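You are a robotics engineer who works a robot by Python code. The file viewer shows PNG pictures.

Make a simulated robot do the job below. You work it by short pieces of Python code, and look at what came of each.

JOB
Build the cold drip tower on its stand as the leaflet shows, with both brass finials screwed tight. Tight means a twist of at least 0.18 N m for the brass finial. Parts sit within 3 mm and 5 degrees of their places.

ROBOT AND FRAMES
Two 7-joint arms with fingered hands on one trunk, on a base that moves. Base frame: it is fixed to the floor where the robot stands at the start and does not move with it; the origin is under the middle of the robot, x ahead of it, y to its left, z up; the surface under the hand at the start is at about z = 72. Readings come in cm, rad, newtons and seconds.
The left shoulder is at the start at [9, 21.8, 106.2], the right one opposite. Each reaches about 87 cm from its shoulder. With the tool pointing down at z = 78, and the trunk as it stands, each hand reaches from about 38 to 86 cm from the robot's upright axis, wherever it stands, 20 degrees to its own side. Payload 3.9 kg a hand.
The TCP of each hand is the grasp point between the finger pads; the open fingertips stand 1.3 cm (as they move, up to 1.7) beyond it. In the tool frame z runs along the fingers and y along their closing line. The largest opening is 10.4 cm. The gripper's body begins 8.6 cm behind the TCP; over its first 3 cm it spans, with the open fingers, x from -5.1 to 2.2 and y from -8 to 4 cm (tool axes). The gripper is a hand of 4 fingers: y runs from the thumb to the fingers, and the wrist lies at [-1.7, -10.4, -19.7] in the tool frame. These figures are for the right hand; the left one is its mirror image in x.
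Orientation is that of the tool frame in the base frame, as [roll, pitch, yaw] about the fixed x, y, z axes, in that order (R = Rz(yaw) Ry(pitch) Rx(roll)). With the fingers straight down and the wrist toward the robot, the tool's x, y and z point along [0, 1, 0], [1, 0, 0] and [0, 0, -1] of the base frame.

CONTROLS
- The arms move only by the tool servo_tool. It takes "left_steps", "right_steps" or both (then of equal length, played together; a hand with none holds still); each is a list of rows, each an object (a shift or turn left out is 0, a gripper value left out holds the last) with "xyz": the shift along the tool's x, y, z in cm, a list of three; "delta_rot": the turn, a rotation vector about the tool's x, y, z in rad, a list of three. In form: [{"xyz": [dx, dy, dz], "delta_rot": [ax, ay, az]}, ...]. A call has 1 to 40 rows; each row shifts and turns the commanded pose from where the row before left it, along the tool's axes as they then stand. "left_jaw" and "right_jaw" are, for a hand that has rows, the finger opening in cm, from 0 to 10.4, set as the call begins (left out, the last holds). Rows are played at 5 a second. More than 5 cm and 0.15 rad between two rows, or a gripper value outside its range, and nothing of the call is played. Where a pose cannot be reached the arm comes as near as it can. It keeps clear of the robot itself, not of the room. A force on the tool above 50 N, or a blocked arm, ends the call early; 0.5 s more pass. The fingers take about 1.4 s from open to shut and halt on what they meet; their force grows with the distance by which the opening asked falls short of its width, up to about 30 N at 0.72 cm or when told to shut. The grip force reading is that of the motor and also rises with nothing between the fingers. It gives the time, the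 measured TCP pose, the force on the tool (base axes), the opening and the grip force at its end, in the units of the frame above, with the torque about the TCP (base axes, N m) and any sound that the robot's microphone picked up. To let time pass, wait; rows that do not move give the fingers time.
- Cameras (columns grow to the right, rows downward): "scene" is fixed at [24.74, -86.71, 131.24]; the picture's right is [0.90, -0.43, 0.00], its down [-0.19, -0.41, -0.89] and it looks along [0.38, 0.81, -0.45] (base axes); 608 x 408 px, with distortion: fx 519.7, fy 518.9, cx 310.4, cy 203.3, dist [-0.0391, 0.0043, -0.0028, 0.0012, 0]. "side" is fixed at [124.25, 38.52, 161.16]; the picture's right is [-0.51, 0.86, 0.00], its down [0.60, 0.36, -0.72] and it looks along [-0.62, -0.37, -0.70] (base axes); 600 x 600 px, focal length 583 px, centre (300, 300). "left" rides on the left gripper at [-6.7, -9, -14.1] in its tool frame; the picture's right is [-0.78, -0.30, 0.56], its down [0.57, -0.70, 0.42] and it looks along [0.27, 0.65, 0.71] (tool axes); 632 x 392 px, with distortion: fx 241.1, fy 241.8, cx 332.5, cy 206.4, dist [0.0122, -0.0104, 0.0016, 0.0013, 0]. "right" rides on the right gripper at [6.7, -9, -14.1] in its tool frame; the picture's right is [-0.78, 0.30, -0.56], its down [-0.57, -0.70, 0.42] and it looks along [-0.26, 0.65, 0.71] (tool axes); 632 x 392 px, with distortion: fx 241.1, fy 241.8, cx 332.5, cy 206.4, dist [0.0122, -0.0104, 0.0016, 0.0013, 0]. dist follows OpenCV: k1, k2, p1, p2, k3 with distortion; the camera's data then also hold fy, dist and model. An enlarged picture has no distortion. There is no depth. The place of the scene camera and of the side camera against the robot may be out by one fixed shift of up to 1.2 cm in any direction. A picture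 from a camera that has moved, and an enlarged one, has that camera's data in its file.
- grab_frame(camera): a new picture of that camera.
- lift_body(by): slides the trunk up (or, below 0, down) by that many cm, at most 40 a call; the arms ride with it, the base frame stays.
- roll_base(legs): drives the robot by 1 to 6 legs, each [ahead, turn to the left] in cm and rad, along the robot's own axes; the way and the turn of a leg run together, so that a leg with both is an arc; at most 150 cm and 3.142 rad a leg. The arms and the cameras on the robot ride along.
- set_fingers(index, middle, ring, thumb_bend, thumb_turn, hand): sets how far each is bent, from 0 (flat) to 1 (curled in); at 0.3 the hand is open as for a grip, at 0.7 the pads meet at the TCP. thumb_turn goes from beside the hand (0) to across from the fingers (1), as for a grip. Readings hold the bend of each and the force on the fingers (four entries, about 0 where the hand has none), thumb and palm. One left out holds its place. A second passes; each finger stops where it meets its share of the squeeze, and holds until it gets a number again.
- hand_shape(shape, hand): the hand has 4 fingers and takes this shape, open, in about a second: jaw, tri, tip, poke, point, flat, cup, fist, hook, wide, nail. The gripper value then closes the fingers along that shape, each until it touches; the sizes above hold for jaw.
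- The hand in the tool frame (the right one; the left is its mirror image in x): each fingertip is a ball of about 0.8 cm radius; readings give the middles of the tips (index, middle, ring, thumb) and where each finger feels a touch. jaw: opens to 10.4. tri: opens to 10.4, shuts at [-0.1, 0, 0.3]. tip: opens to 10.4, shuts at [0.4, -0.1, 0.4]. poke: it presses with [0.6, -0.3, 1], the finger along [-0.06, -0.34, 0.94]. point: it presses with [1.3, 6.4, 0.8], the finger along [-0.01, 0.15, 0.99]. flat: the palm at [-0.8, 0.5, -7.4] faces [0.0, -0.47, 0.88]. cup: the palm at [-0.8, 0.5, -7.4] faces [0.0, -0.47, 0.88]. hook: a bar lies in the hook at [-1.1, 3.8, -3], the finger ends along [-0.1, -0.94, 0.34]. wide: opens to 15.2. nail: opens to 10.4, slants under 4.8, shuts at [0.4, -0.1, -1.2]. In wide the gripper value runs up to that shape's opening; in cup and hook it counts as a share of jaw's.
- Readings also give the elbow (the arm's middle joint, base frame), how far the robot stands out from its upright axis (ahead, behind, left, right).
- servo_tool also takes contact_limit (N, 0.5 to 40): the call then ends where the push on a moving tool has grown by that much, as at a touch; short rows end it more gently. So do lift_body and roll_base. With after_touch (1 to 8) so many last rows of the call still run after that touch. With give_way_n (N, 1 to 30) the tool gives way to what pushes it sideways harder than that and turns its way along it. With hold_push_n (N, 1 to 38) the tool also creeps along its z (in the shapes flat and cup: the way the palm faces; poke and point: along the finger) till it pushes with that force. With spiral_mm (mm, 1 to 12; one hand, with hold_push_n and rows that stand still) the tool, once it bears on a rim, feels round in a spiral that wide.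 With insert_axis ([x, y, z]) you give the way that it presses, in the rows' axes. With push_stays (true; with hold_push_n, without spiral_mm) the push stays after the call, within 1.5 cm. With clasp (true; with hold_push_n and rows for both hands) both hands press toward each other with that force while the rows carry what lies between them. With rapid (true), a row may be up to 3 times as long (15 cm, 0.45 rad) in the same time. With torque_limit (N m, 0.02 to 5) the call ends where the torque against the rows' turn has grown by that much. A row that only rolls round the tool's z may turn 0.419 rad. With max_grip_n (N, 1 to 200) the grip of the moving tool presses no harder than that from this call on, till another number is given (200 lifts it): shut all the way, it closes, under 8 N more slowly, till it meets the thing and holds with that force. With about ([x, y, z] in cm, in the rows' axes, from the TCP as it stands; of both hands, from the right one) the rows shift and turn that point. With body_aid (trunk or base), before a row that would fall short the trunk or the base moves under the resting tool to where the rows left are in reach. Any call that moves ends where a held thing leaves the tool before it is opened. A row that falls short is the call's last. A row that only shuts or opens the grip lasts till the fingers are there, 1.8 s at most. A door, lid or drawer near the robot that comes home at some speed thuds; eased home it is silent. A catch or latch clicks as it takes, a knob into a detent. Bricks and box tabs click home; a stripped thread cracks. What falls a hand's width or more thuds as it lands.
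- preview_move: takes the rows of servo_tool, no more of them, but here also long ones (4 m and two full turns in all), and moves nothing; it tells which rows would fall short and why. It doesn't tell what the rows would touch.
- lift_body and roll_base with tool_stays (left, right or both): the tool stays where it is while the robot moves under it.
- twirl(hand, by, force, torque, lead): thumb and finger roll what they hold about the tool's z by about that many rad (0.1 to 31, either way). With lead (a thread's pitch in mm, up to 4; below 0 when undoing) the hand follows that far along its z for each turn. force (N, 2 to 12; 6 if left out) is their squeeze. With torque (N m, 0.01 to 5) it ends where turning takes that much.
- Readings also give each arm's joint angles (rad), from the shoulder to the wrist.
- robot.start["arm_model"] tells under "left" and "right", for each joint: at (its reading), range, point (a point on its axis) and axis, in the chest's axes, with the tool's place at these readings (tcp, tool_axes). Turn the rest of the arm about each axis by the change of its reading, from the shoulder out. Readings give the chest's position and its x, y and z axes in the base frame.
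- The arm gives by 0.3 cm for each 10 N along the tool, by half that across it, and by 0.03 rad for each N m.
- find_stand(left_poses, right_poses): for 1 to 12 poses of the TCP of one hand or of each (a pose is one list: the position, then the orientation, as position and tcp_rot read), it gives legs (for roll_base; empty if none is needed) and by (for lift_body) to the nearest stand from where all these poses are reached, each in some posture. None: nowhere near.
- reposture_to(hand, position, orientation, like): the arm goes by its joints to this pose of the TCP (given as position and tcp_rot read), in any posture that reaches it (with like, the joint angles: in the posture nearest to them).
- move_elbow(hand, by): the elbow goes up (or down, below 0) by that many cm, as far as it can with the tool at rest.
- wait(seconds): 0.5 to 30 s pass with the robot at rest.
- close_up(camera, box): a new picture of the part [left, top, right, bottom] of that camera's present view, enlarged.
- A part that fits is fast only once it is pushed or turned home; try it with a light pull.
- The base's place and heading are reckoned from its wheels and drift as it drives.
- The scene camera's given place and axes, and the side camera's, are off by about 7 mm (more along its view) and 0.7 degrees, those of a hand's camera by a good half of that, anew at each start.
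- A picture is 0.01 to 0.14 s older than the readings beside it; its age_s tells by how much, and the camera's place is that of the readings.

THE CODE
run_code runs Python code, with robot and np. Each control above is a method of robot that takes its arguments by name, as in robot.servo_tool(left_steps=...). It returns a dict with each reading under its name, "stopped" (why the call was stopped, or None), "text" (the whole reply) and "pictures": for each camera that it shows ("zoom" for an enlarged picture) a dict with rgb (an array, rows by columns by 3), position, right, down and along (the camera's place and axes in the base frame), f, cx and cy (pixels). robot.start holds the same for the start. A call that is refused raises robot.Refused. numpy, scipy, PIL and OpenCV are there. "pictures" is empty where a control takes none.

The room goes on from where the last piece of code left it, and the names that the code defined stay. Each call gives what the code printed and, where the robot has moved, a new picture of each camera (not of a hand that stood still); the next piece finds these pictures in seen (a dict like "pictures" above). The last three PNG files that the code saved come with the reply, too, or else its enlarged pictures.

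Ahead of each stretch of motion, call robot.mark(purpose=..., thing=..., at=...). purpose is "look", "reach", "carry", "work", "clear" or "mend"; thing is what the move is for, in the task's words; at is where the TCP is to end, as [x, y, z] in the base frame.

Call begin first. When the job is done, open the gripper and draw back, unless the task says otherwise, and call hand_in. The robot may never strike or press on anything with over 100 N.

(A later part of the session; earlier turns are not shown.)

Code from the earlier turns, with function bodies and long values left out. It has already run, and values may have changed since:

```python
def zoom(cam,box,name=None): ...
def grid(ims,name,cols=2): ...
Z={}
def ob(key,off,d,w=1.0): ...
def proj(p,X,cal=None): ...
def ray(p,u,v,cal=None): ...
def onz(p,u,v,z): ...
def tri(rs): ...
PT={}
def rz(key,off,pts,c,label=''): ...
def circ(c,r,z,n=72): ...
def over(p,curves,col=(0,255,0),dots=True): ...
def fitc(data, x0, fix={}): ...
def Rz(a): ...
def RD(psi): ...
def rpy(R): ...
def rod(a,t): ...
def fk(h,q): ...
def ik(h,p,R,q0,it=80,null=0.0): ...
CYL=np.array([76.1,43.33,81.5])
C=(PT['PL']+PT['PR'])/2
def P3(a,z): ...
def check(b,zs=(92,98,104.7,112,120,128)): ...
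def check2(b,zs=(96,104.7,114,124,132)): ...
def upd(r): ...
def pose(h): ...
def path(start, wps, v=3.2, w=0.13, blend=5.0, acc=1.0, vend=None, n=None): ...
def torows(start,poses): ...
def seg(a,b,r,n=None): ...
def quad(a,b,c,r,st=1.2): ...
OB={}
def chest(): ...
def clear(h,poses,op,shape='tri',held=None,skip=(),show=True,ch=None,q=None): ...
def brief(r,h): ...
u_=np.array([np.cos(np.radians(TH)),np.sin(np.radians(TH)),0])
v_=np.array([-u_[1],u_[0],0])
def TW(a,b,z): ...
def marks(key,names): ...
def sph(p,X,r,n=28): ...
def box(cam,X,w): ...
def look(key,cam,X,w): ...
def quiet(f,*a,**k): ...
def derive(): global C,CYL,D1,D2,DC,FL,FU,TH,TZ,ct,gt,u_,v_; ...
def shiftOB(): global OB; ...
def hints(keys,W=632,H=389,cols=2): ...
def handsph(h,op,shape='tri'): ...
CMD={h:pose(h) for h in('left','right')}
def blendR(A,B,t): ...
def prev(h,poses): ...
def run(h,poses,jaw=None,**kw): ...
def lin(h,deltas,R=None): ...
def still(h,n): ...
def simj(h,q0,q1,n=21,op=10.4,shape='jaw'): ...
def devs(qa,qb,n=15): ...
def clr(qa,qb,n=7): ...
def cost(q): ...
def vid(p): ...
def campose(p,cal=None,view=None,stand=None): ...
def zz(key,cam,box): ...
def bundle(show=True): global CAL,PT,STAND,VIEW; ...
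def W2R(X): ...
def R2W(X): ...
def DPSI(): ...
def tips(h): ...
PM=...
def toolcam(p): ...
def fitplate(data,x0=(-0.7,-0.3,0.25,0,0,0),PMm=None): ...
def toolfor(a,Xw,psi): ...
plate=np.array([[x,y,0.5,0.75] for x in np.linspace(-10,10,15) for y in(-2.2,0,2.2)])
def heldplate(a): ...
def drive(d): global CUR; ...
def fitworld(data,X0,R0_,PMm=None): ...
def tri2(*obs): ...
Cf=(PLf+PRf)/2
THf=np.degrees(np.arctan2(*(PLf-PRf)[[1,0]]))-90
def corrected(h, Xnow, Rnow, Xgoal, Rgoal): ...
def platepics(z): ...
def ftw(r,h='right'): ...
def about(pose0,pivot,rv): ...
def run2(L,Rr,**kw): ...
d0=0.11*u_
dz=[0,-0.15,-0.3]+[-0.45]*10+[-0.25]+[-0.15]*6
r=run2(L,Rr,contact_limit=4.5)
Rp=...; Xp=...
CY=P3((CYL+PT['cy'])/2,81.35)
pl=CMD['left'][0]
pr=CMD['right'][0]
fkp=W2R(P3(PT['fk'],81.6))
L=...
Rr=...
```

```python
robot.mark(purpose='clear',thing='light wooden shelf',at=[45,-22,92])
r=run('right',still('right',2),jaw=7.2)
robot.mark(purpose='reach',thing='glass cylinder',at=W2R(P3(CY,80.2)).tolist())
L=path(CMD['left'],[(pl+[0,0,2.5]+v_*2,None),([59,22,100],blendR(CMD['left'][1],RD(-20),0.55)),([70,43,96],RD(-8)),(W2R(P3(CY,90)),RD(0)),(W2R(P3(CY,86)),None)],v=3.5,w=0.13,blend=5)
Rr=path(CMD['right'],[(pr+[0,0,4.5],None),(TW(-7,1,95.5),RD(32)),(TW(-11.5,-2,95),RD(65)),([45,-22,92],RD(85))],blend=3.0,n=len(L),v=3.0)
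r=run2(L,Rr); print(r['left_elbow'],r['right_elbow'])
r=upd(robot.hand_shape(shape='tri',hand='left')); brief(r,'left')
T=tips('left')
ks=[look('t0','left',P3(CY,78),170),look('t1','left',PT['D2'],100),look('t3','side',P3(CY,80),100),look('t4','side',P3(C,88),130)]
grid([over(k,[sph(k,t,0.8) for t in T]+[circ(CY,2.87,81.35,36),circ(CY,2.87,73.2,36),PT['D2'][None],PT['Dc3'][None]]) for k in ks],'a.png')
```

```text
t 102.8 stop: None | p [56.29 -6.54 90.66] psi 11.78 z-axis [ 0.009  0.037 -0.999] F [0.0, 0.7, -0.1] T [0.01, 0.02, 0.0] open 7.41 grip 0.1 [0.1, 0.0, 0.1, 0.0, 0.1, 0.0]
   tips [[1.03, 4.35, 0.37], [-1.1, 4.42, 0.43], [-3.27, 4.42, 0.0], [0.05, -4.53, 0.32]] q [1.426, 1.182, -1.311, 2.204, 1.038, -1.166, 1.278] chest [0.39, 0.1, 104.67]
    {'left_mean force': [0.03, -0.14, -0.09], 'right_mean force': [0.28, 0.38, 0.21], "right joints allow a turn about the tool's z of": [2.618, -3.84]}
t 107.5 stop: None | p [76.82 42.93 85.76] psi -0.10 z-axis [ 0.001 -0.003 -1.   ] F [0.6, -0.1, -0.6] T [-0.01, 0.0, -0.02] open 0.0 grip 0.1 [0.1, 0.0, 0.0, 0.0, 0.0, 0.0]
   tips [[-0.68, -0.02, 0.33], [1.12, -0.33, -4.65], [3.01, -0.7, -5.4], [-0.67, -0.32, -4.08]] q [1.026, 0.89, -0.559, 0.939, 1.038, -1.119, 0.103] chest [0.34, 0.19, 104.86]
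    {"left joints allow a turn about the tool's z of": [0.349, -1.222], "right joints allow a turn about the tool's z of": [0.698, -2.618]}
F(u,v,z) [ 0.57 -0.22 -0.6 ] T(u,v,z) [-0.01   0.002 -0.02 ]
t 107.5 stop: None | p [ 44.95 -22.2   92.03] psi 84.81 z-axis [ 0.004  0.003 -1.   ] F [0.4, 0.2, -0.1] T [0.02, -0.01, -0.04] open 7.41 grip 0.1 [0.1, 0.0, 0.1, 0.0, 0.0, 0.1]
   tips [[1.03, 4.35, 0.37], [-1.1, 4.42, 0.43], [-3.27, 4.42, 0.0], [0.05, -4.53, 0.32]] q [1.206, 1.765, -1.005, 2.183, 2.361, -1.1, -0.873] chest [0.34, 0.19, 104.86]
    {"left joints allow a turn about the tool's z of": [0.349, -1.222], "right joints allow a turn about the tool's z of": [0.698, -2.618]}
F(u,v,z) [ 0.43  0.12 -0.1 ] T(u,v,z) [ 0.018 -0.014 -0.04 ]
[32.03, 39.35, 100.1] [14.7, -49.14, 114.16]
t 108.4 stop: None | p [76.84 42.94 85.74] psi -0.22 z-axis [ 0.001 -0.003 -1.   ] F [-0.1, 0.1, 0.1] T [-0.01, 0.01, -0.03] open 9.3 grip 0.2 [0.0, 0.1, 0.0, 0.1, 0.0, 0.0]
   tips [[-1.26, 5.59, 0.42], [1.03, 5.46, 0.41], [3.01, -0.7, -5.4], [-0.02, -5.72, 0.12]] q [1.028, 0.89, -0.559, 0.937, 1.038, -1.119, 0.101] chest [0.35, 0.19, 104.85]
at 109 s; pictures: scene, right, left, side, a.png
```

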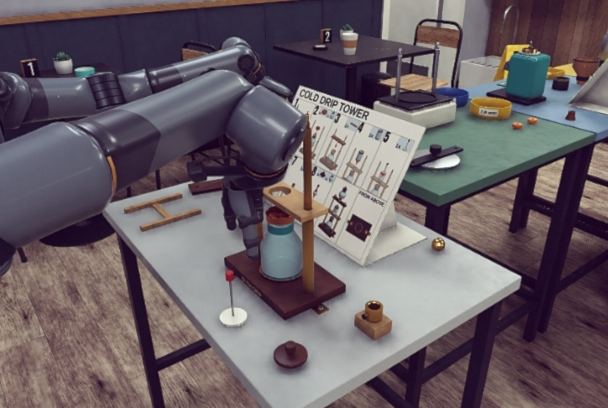

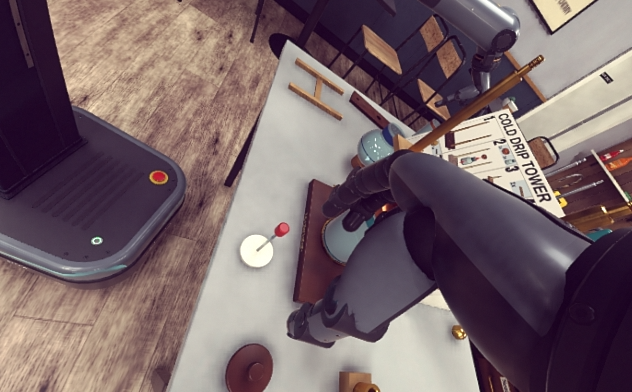

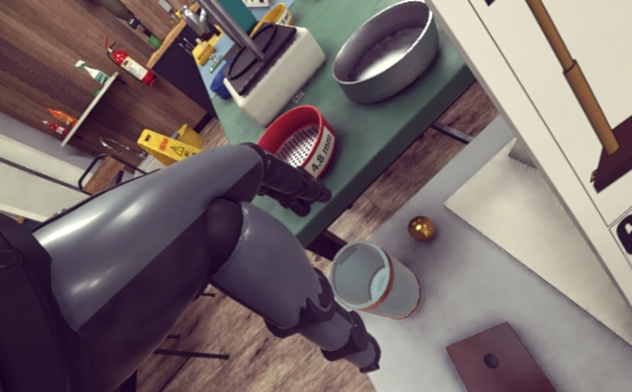

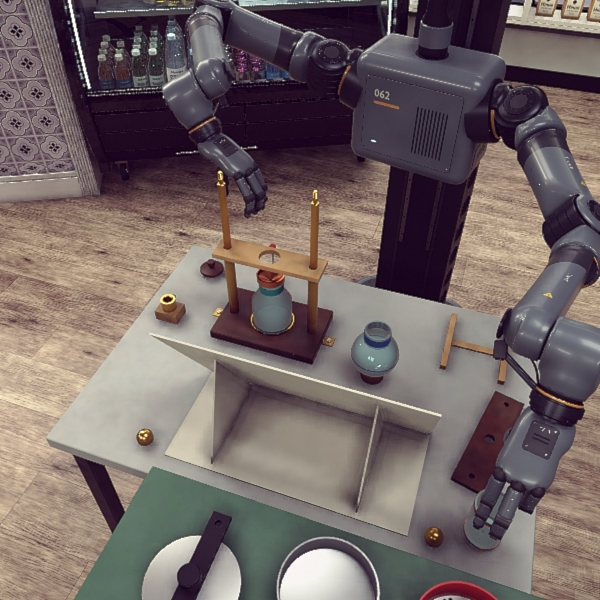

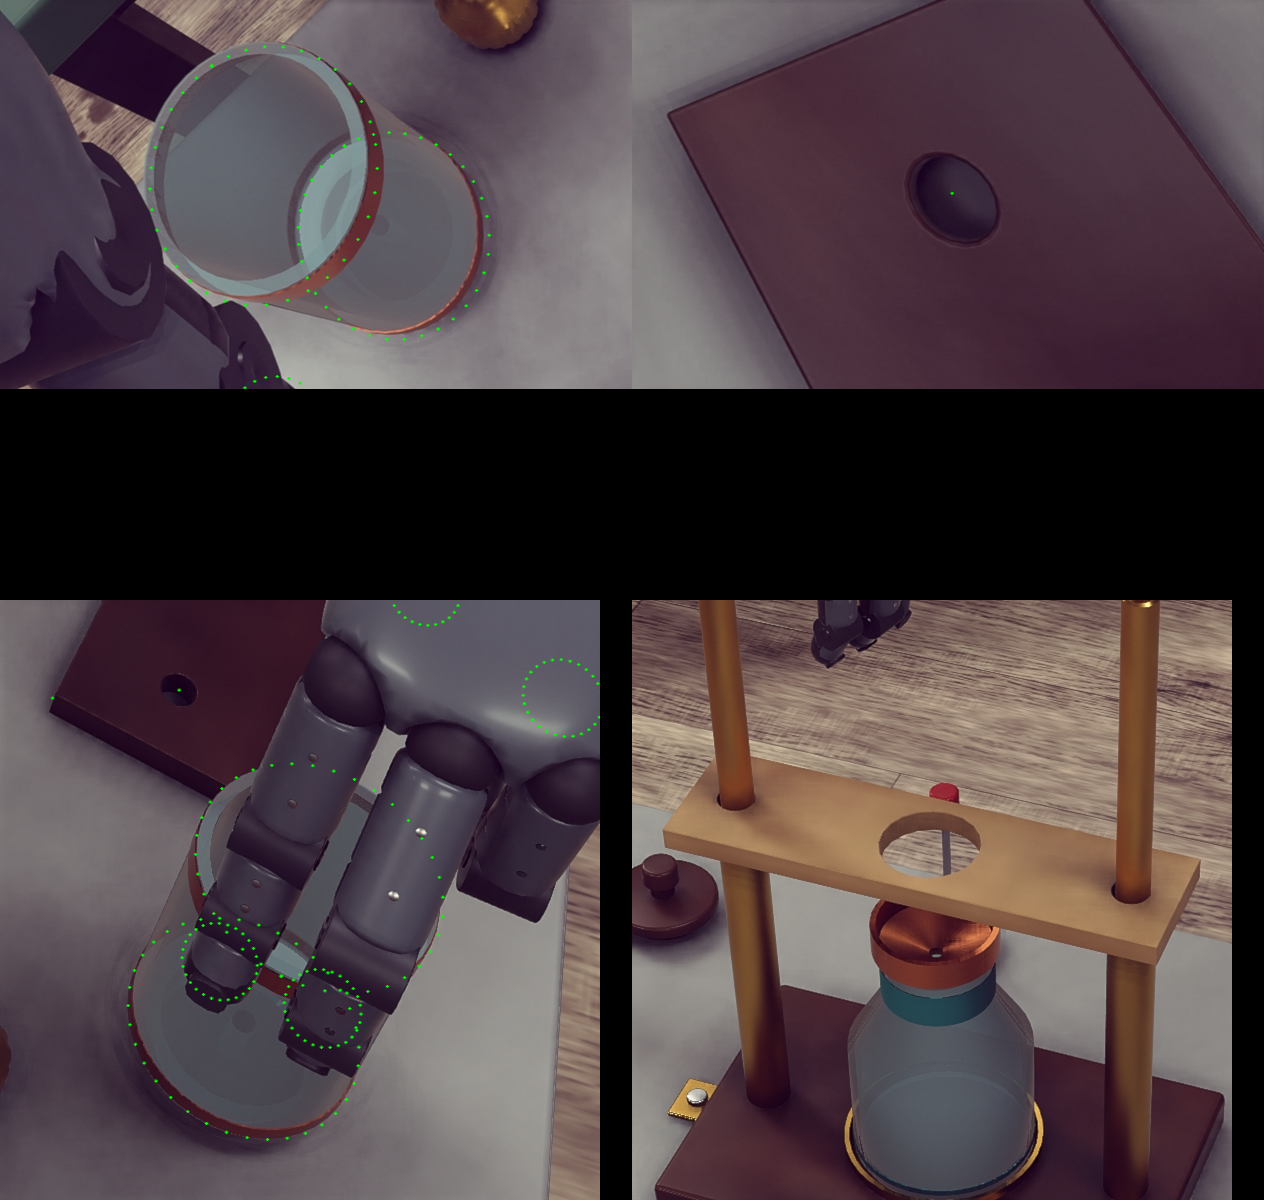

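```python
g=W2R(P3(CY,80.0)+[0.1,0.03,0])
r=run('left',path(CMD['left'],[(g,RD(0))],v=2.0,acc=0.8),jaw=8.2)
r=run('left',still('left',5),jaw=0,max_grip_n=18)
ks=[look('t0','left',P3(CY,78),170),look('t3','side',P3(CY,78),100)]
grid([over(k,[circ(CY,2.87,81.35,36),circ(CY,2.87,73.2,36)]) for k in ks],'a.png')
zz('cg0','left',[290,215,430,335]); pg=pose('left')
```

```text
t 110.3 stop: None | p [76.85 43.07 79.73] psi -0.22 z-axis [ 0.001 -0.003 -1.   ] F [0.4, 0.3, 0.1] T [0.0, 0.0, 0.0] open 8.11 grip 0.2 [0.1, 0.0, 0.0, 0.0, 0.0, 0.0]
   tips [[-1.15, 4.95, 0.46], [1.13, 4.76, 0.33], [3.01, -0.7, -5.4], [0.05, -5.05, 0.31]] q [0.965, 0.838, -0.567, 0.88, 1.021, -1.014, 0.075] chest [0.34, 0.2, 104.85]
    {"left joints allow a turn about the tool's z of": [0.349, -1.222]}
t 112.8 stop: None | p [76.85 43.09 79.76] psi -0.22 z-axis [ 0.001 -0.003 -1.   ] F [-0.5, 0.2, -1.0] T [0.0, -0.01, 0.01] open 4.66 grip 18.3 [9.0, 9.1, 0.0, 0.0, 18.3, 0.0]
   tips [[-0.96, 3.27, 0.39], [1.05, 3.19, 0.41], [2.98, -0.67, -6.3], [0.02, -3.37, 0.33]] q [0.965, 0.838, -0.567, 0.88, 1.021, -1.014, 0.075] chest [0.35, 0.19, 104.85]
    {'left_mean force': [-0.16, -0.04, -0.01], 'left_touch': [[-0.89, 2.7, 0.44], [1.07, 2.66, 0.43], None, [0.01, -2.84, 0.28]], 'right_mean force': [-0.15, 0.12, 0.02], "left joints allow a turn about the tool's z of": [0.349, -1.222]}
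at 113 s; pictures: scene, left, side, a.png
```

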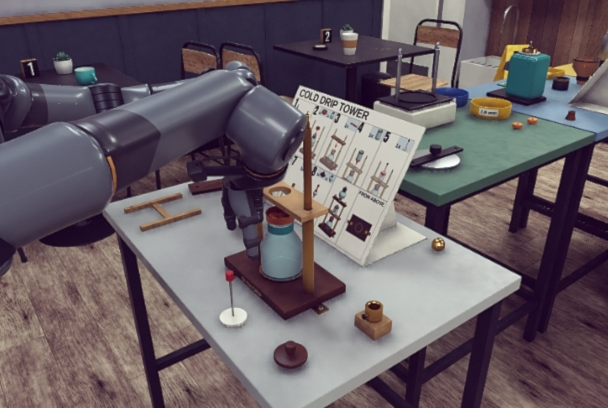

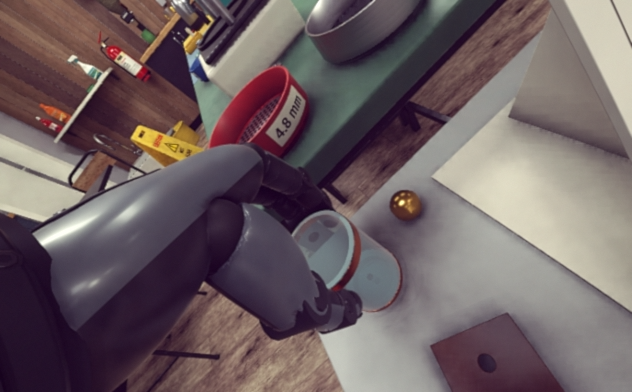

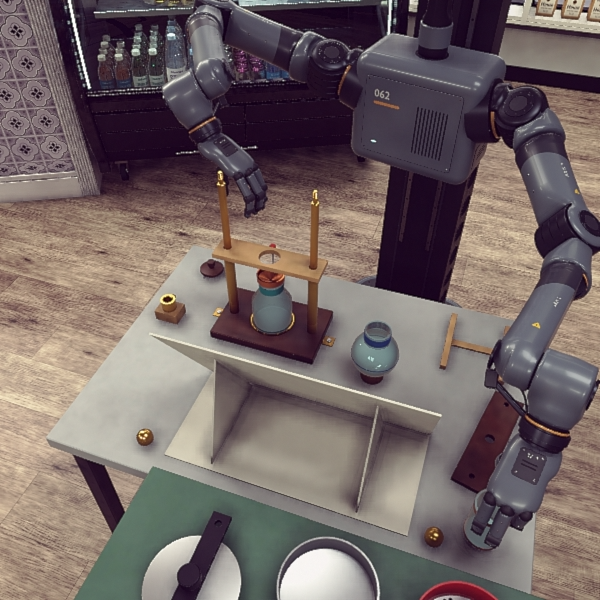

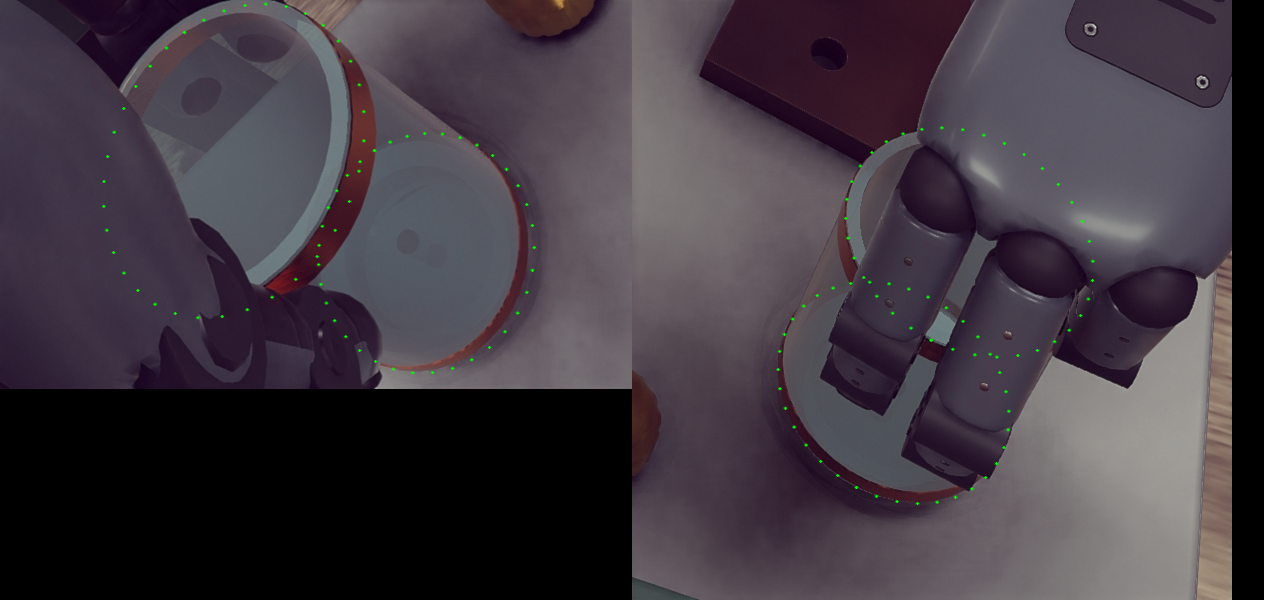

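```python
del OB['cyl']
held=seg([0,0,0],[0,0,5.5],3.1); p0=CMD['left'][0]
HS=P3(Xp,91.09)
ps=path(CMD['left'],[(p0+[0,0,7],None),([63,36,104],RD(-15)),(TW(-1,13,118),RD(-10)),(W2R(P3(HS,118.5)),RD(5)),(W2R(P3(HS,106)),RD(5)),(W2R(P3(HS,100.6)),None)],v=3.6,blend=6)
clear('left',ps,5.5,held=held); prev('left',ps)
```

```text
31 rows; near: {('held', 'PL'): (2.2, 21), ('held', 'shelf'): (0.8, 30), ('hand', 'PL'): (3.9, 30), ('held', 'carafe'): (3.8, 30)} | joint margin 0.37 err 0.00 arm low 91 q [ 2.012  0.706 -1.524  1.823  1.401 -1.403  1.666]
preview: every row is in reach
at 113 s; pictures: scene, side
```

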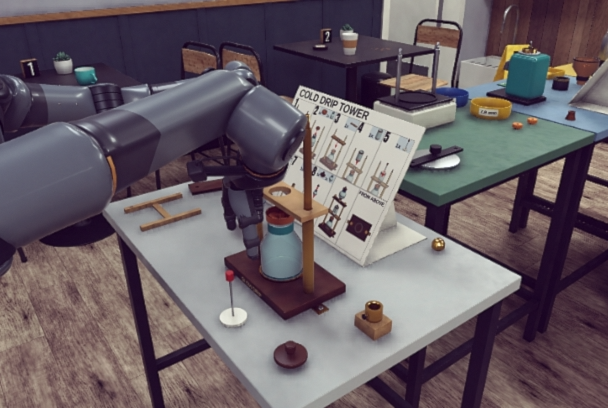

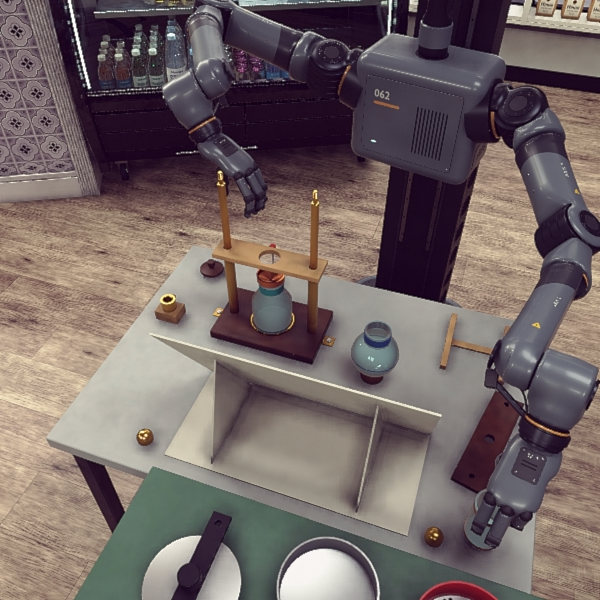

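```python
ps=path(CMD['left'],[(p0+[0,0,7],None),([63,36,105],RD(-15)),(TW(-1,13,120),RD(-10)),(W2R(P3(HS,120)),RD(5)),(W2R(P3(HS,106)),RD(5)),(W2R(P3(HS,100.6)),None)],v=3.6,blend=5)
clear('left',ps,5.5,held=held); prev('left',ps)
robot.mark(purpose='carry',thing='glass cylinder',at=W2R(P3(HS,97.7)).tolist())
r=run('left',ps); print(r['left_elbow'])
p,R=pose('left'); cc=R2W(p+R@[0.05,0.0,0]); zb=p[2]-7.73
zz('cg1','left',[290,215,430,335])
ks=[look('t2','scene',P3(C,93),70),look('t3','side',P3(C,93),60)]
grid([Z['cg0']['rgb'],Z['cg1']['rgb']],'a.png')
grid([over(k,[circ(cc,2.85,zb+1.25,36),circ(cc,1.87,zb,36),circ(HS,2.0,91.09,36)]) for k in ks],'b.png')
```

```text
32 rows; near: {('held', 'PL'): (3.9, 21), ('held', 'shelf'): (0.8, 31), ('hand', 'PL'): (3.9, 31), ('held', 'carafe'): (3.8, 31)} | joint margin 0.36 err 0.00 arm low 91 q [ 2.018  0.707 -1.529  1.823  1.405 -1.399  1.667]
preview: every row is in reach
t 119.7 stop: None | p [ 56.46  -8.12 100.5 ] psi 5.00 z-axis [-0.003  0.003 -1.   ] F [-0.5, 0.1, -0.9] T [0.01, 0.0, 0.01] open 4.63 grip 18.1 [9.2, 8.9, 0.0, 0.0, 17.6, 0.0]
   tips [[-0.96, 3.27, 0.39], [1.05, 3.19, 0.41], [2.92, -0.47, -6.41], [0.02, -3.37, 0.33]] q [1.754, 0.642, -1.251, 1.803, 1.206, -1.627, 1.602] chest [0.35, 0.18, 104.81]
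    {'left_touch': [[-0.89, 2.68, 0.41], [0.98, 2.68, 0.41], None, [0.01, -2.87, 0.38]], "left joints allow a turn about the tool's z of": [2.618, -1.396]}
[37.13, 26.31, 115.01]
at 120 s; pictures: scene, left, side, a.png, b.png
```

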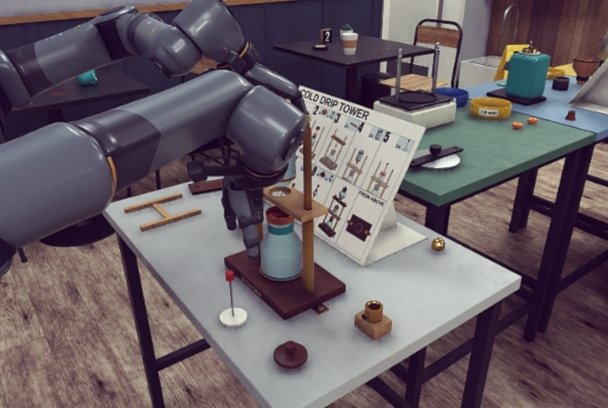

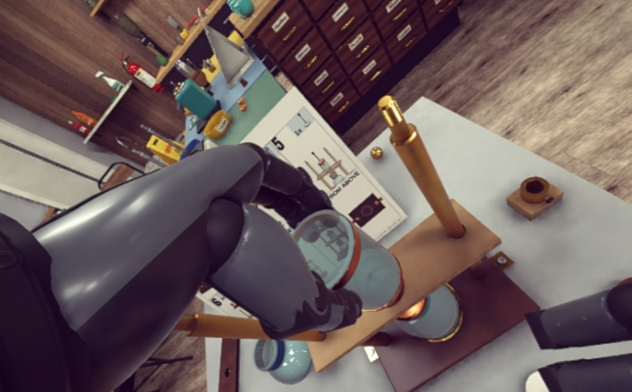

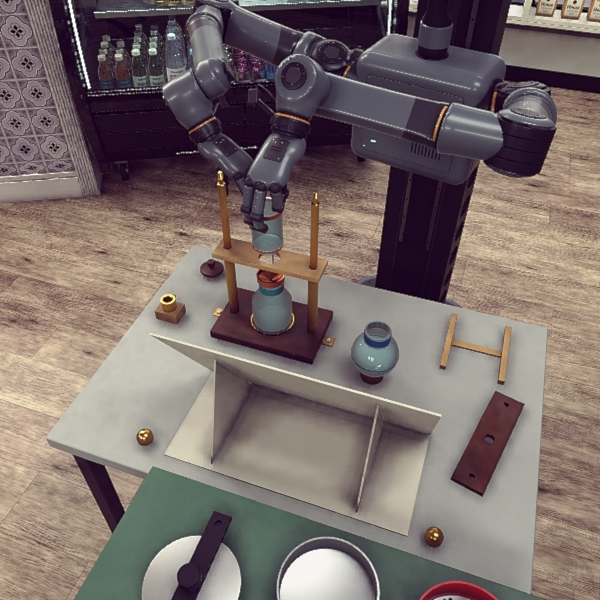

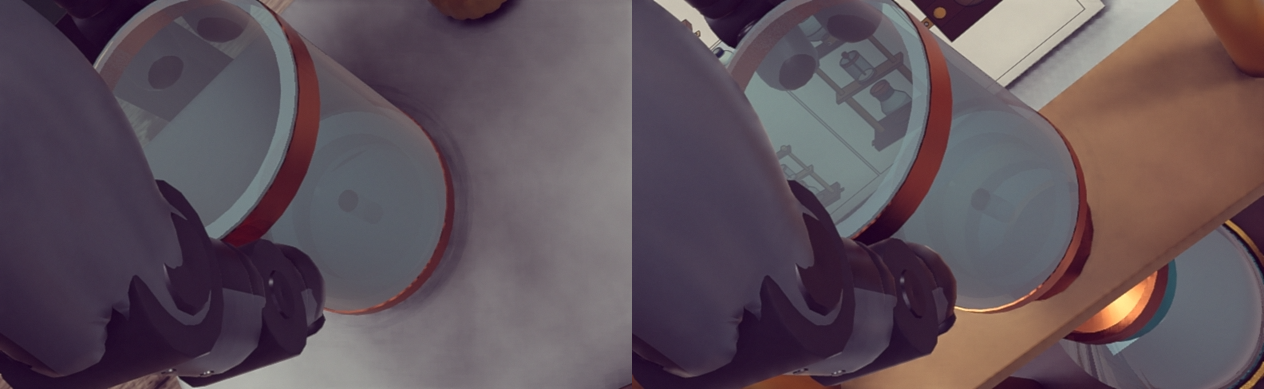

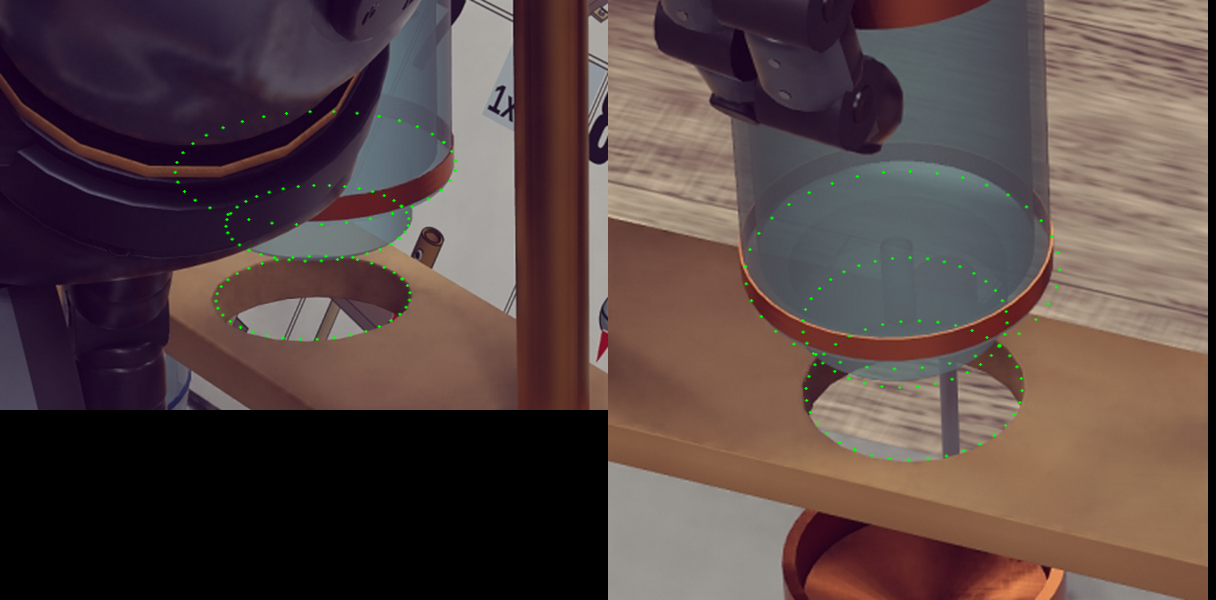

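```python
b1=fitc([('t3',(608,0),[(895,360),(741,268),(1054,258),(800,338),(1000,333)]),('t2',(0,0),[(454,168),(400,208),(330,221),(435,193)])],[56.3,-7.9,94,2.85])
b2=fitc([('t3',(608,0),[(900,380),(850,372),(955,368)]),('t2',(0,0),[(412,218),(320,260),(380,247)])],[56.3,-7.9,92.8,1.87],{3:1.87})
b3=fitc([('t3',(608,0),[(802,392),(1024,385),(915,461),(840,445),(990,440)]),('t2',(0,0),[(214,298),(412,297),(313,340),(313,257),(250,330),(375,330)])],[56.3,-7.9,91.1,2.0])
```

```text
fit [56.363 -8.098 94.129  2.839] rms 0.020839481498633745
fit [56.394 -8.113 92.861  1.87 ] rms 0.028606812116916337
fit [56.309 -7.926 91.067  2.022] rms 0.031017562376756815
at 120 s; pictures: none, as the robot has not moved
```

```python
r=run('left',lin('left',[[-0.07,0.18,-0.4],[0,0,-0.5],[0,0,-0.4]]+[[0,0,-0.25]]*9),contact_limit=3)
ks=[look('t2','scene',P3(C,92),70),look('t3','side',P3(C,92),60)]
grid([over(k,[circ(b3,2.84,91.07,36)]) for k in ks],'b.png')
```

```text
t 121.6 stop: stopped in row 7 (left hand): the force on the tool changed by as much as was asked; the commanded pose now lies on the row's line, as far along as the tool got | p [56.39 -7.82 98.85] psi 5.00 z-axis [-0.003  0.005 -1.   ] F [0.1, -0.3, 0.3] T [0.0, -0.06, -0.03] open 4.63 grip 18.4 [9.4, 9.0, 0.1, 0.0, 17.8, 0.1]
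   tips [[-0.96, 3.27, 0.39], [1.05, 3.19, 0.41], [2.92, -0.47, -6.41], [0.02, -3.37, 0.33]] q [1.73, 0.654, -1.281, 1.833, 1.182, -1.602, 1.627] chest [0.33, 0.17, 104.83]
    {'left_touch': [[-0.93, 2.72, 0.4], [1.01, 2.7, 0.36], None, [0.02, -2.75, 0.29]], "left joints allow a turn about the tool's z of": [2.793, -1.396], 'stopped in row 7 (left hand)': "the force on the tool changed by as much as was asked; the commanded pose now lies on the row's line, as far along as the tool got"}
at 122 s; pictures: scene, left, side, b.png
```

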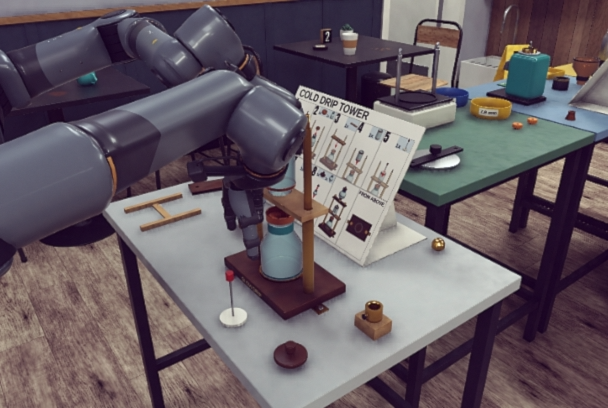

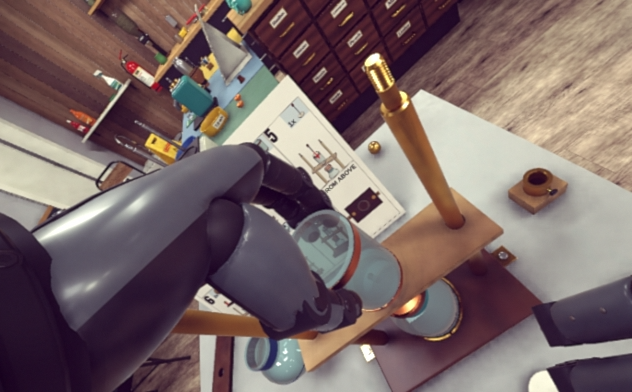

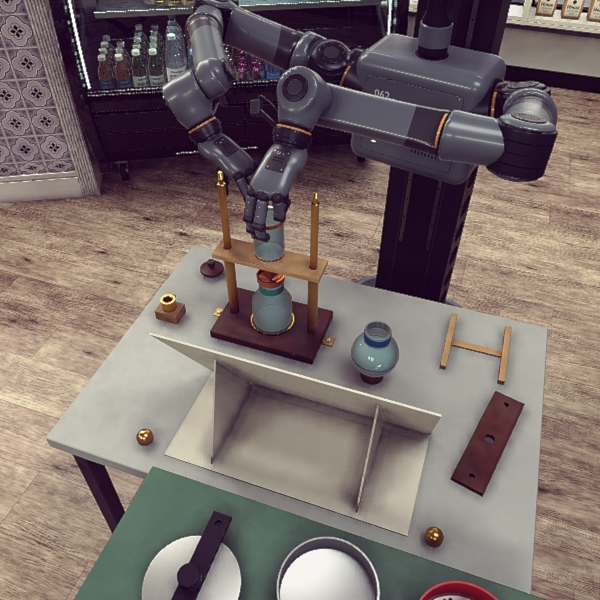

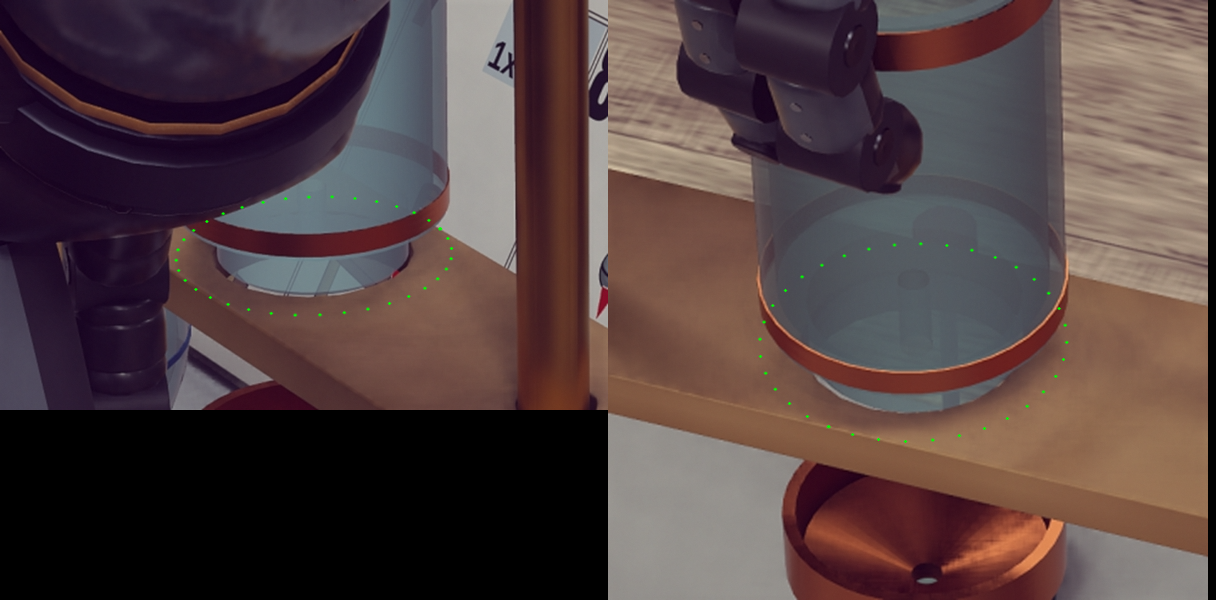

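```python
ks=[look('t2','scene',P3(b3,91.5),40),look('t3','side',P3(b3,91.5),40),look('t0','left',P3(b3,91.2),90)]
grid([Z[k]['rgb'] for k in ks]+[over('t0',[circ(b3,2.02,91.07,48)])],'b.png')
```

```text
at 122 s; pictures: b.png
```

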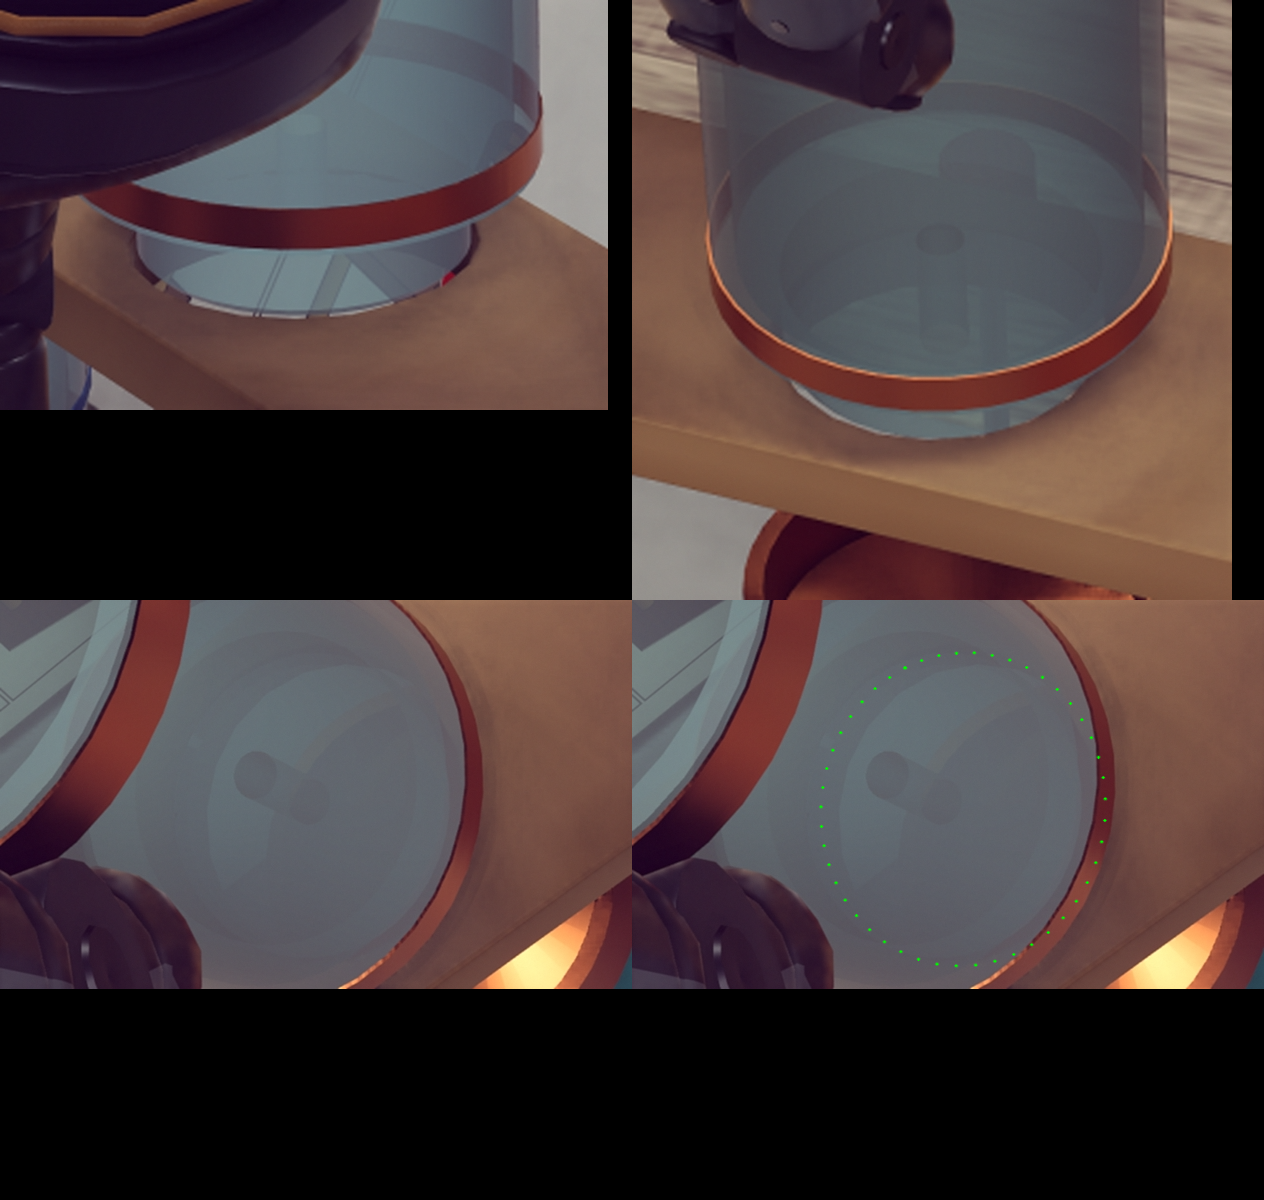

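```python
b1=fitc([('t3',(632,0),[(940,410),(708,268),(1172,258),(800,378),(1090,372)]),('t2',(0,0),[(543,150),(300,249),(450,224),(150,230)])],[56.3,-7.9,92.4,2.85])
rz('t2',(0,0),[(137,240),(472,235),(131,250),(479,242)],b3,'scene')
rz('t3',(632,0),[(707,250),(1172,240),(940,239),(944,340),(920,300),(968,300)],b3,'side')
print(b3, proj(Z['t3'],b3[:3]), proj(Z['t2'],b3[:3]))
```

```text
fit [56.358 -7.813 92.305  2.832] rms 0.01924528904867265
scene [(1.99, 91.22), (-1.96, 91.15), (2.06, 91.1), (-2.04, 91.06)]
side [(2.79, 92.57), (-2.89, 92.45), (-0.05, 92.52), (-0.05, 90.92), (0.22, 91.57), (-0.37, 91.54)]
[56.309 -7.926 91.067  2.022] [[307.979 331.243]] [[306.54  245.456]]
at 122 s; pictures: none, as the robot has not moved
```

```python
r=run('left',lin('left',[[-0.045,-0.09,0.06],[0,0,0]]+[[0,0,-0.15]]*3+[[0,0,-0.22]]*6),contact_limit=3)
ks=[look('t2','scene',P3(b3,91.5),50),look('t3','side',P3(b3,91.5),50)]
grid([over(k,[circ(b3,2.84,91.07,36)]) for k in ks],'b.png')
```

```text
t 124.4 stop: stopped in row 11 (left hand): the force on the tool changed by as much as was asked; the commanded pose now lies on the row's line, as far along as the tool got | p [56.45 -7.81 97.6 ] psi 5.00 z-axis [-0.001  0.003 -1.   ] F [-0.8, -0.4, 1.4] T [0.02, -0.04, 0.04] open 4.63 grip 18.6 [9.2, 9.2, 0.0, 0.0, 17.8, 0.0]
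   tips [[-0.96, 3.27, 0.39], [1.03, 3.12, 0.47], [2.92, -0.47, -6.41], [0.02, -3.37, 0.33]] q [1.712, 0.649, -1.293, 1.841, 1.159, -1.593, 1.639] chest [0.33, 0.18, 104.83]
    {'left_touch': [[-0.9, 2.62, 0.41], [0.99, 2.68, 0.44], None, [-0.04, -2.79, 0.41]], "left joints allow a turn about the tool's z of": [2.793, -1.396], 'stopped in row 11 (left hand)': "the force on the tool changed by as much as was asked; the commanded pose now lies on the row's line, as far along as the tool got"}
at 124 s; pictures: scene, left, side, b.png
```

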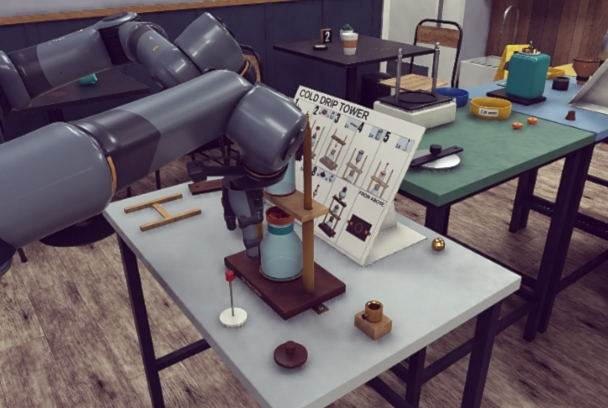

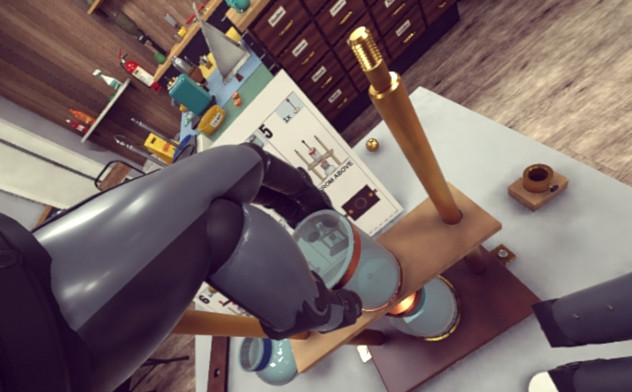

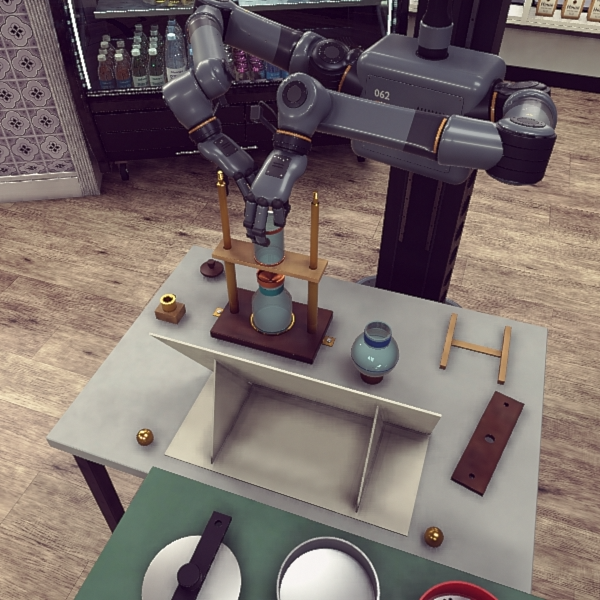

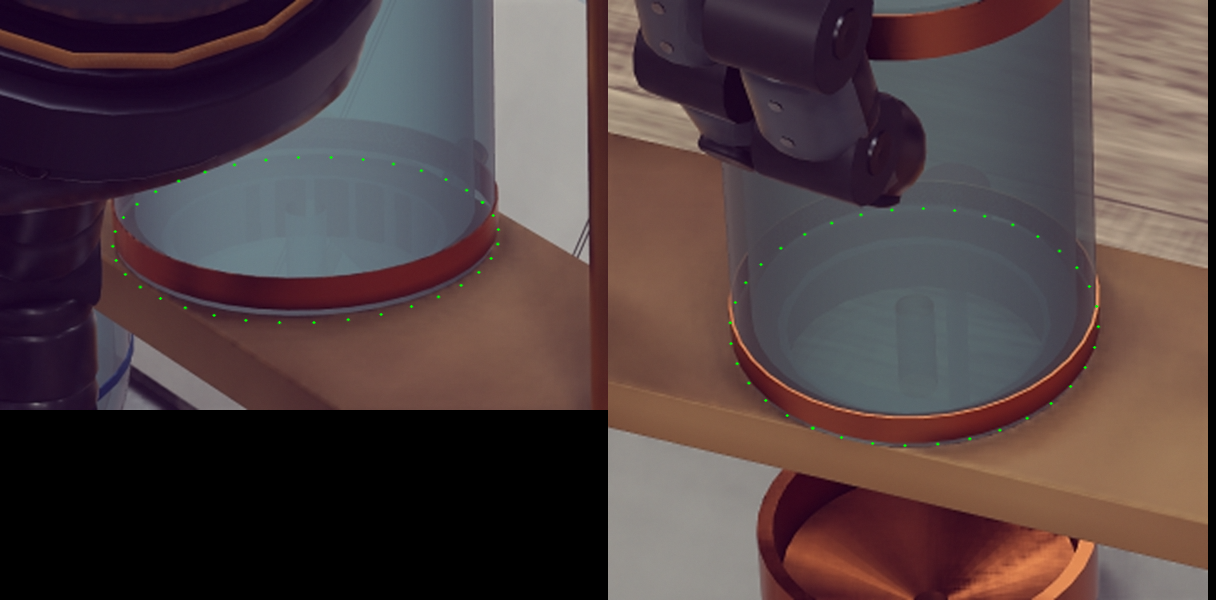

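```python
robot.mark(purpose='clear',thing='glass cylinder',at=W2R(P3(DC,82)).tolist())
r=run('left',still('left',2),jaw=8.0)
CC=P3(b3,99.3); OB['cyl']=seg(P3(CC,93.5),P3(CC,97.3),3.2)
DPS=np.degrees(np.arctan2(*(PT['D2']-PT['D1'])[[1,0]]))-90; DM=(PT['D1']+PT['D2'])/2; print(DPS,DM)
pl=CMD['left'][0]
L=path(CMD['left'],[(P3(pl,112.5),None),(TW(0,14,113),RD(-25)),(W2R(P3(DM,95)),RD(-80)),(W2R(P3(DM,82)),RD(DPS-DPSI()))],v=3.6,w=0.13,blend=4)
clear('left',L,8.0); prev('left',L)
robot.mark(purpose='reach',thing='filter with stem',at=W2R(P3(PT['fk'],81.7)).tolist())
r=upd(robot.hand_shape(shape='tri',hand='right'))
Rr=[CMD['right']]*(len(L)-10)+path(CMD['right'],[(W2R(P3(PT['fk'],88.5)),RD(85)),(W2R(P3(PT['fk'],85)),None)],n=10,blend=3)
clear('right',Rr[-10:],4)
r=run2(L,Rr,right_jaw=3.6); print(r['left_elbow'],r['right_elbow'])
T=tips('right'); fk_=PT['fk']
ks=[look('t0','right',P3(fk_,81),130),look('t2','scene',P3(fk_,83),70),look('t3','side',P3(fk_,83),60),look('t4','side',P3(CC,96),80)]
grid([over(k,[sph(k,t,0.8) for t in T]+[circ(fk_,0.7,fk_[2],16),circ(CC,2.8,99.3,36)]) for k in ks],'a.png')
```

```text
t 125.9 stop: None | p [56.46 -7.83 97.57] psi 5.00 z-axis [-0.003  0.003 -1.   ] F [-0.4, -0.2, -0.4] T [0.03, -0.02, 0.01] open 8.05 grip 0.1 [0.0, 0.1, 0.0, 0.0, 0.1, 0.0]
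   tips [[-1.08, 4.66, 0.39], [1.14, 4.83, 0.39], [2.96, -0.75, -5.44], [0.1, -4.86, 0.28]] q [1.712, 0.649, -1.293, 1.84, 1.161, -1.592, 1.639] chest [0.35, 0.18, 104.84]
    {'left_mean force': [0.16, -0.1, 0.43], 'right_mean force': [0.0, -0.19, 0.02], "left joints allow a turn about the tool's z of": [2.793, -1.396]}
-92.31926373408264 [59.956 39.156 73.065]
26 rows; near: {('hand', 'PL'): (2.9, 0), ('hand', 'cyl'): (0.5, 0)} | joint margin 0.42 err 0.00 arm low 96 q [ 1.01   1.194 -0.831  1.104  2.085 -1.59  -1.491]
preview: every row is in reach
10 rows; near: {('hand', 'filter'): (2.3, 9)} | joint margin 0.20 err 0.00 arm low 99 q [ 0.957  1.581 -0.899  2.314  2.042 -0.944 -0.65 ]
t 132.4 stop: None | p [59.81 38.93 82.02] psi -92.18 z-axis [ 0.002 -0.005 -1.   ] F [-0.4, -0.6, 0.5] T [0.01, 0.0, 0.01] open 8.06 grip 0.0 [0.1, 0.0, 0.1, 0.0, 0.0, 0.1]
   tips [[-1.08, 4.66, 0.39], [1.14, 4.83, 0.39], [2.96, -0.75, -5.44], [0.1, -4.86, 0.28]] q [0.944, 1.173, -0.723, 1.124, 2.023, -1.611, -1.466] chest [0.37, 0.08, 105.05]
    {"left joints allow a turn about the tool's z of": [1.571, -4.189], "right joints allow a turn about the tool's z of": [0.349, -2.967]}
F(u,v,z) [-0.51 -0.51  0.5 ] T(u,v,z) [ 0.01  -0.002  0.01 ]
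t 132.4 stop: None | p [ 43.81 -15.75  84.98] psi 84.70 z-axis [ 0.002  0.003 -1.   ] F [-0.2, 0.1, 0.8] T [0.0, -0.04, -0.01] open 3.52 grip 0.0 [0.0, 0.0, 0.0, 0.1, 0.0, 0.0]
   tips [[0.86, 2.59, 0.41], [-1.15, 2.5, 0.4], [-3.06, -0.68, -5.38], [0.01, -2.59, 0.3]] q [1.121, 1.618, -1.086, 2.323, 2.084, -0.887, -0.681] chest [0.37, 0.08, 105.05]
    {"left joints allow a turn about the tool's z of": [1.571, -4.189], "right joints allow a turn about the tool's z of": [0.349, -2.967]}
F(u,v,z) [-0.18  0.14  0.8 ] T(u,v,z) [-0.008 -0.039 -0.01 ]
[26.81, 44.87, 102.66] [18.23, -48.82, 111.52]
at 132 s; pictures: scene, right, left, side, a.png
```

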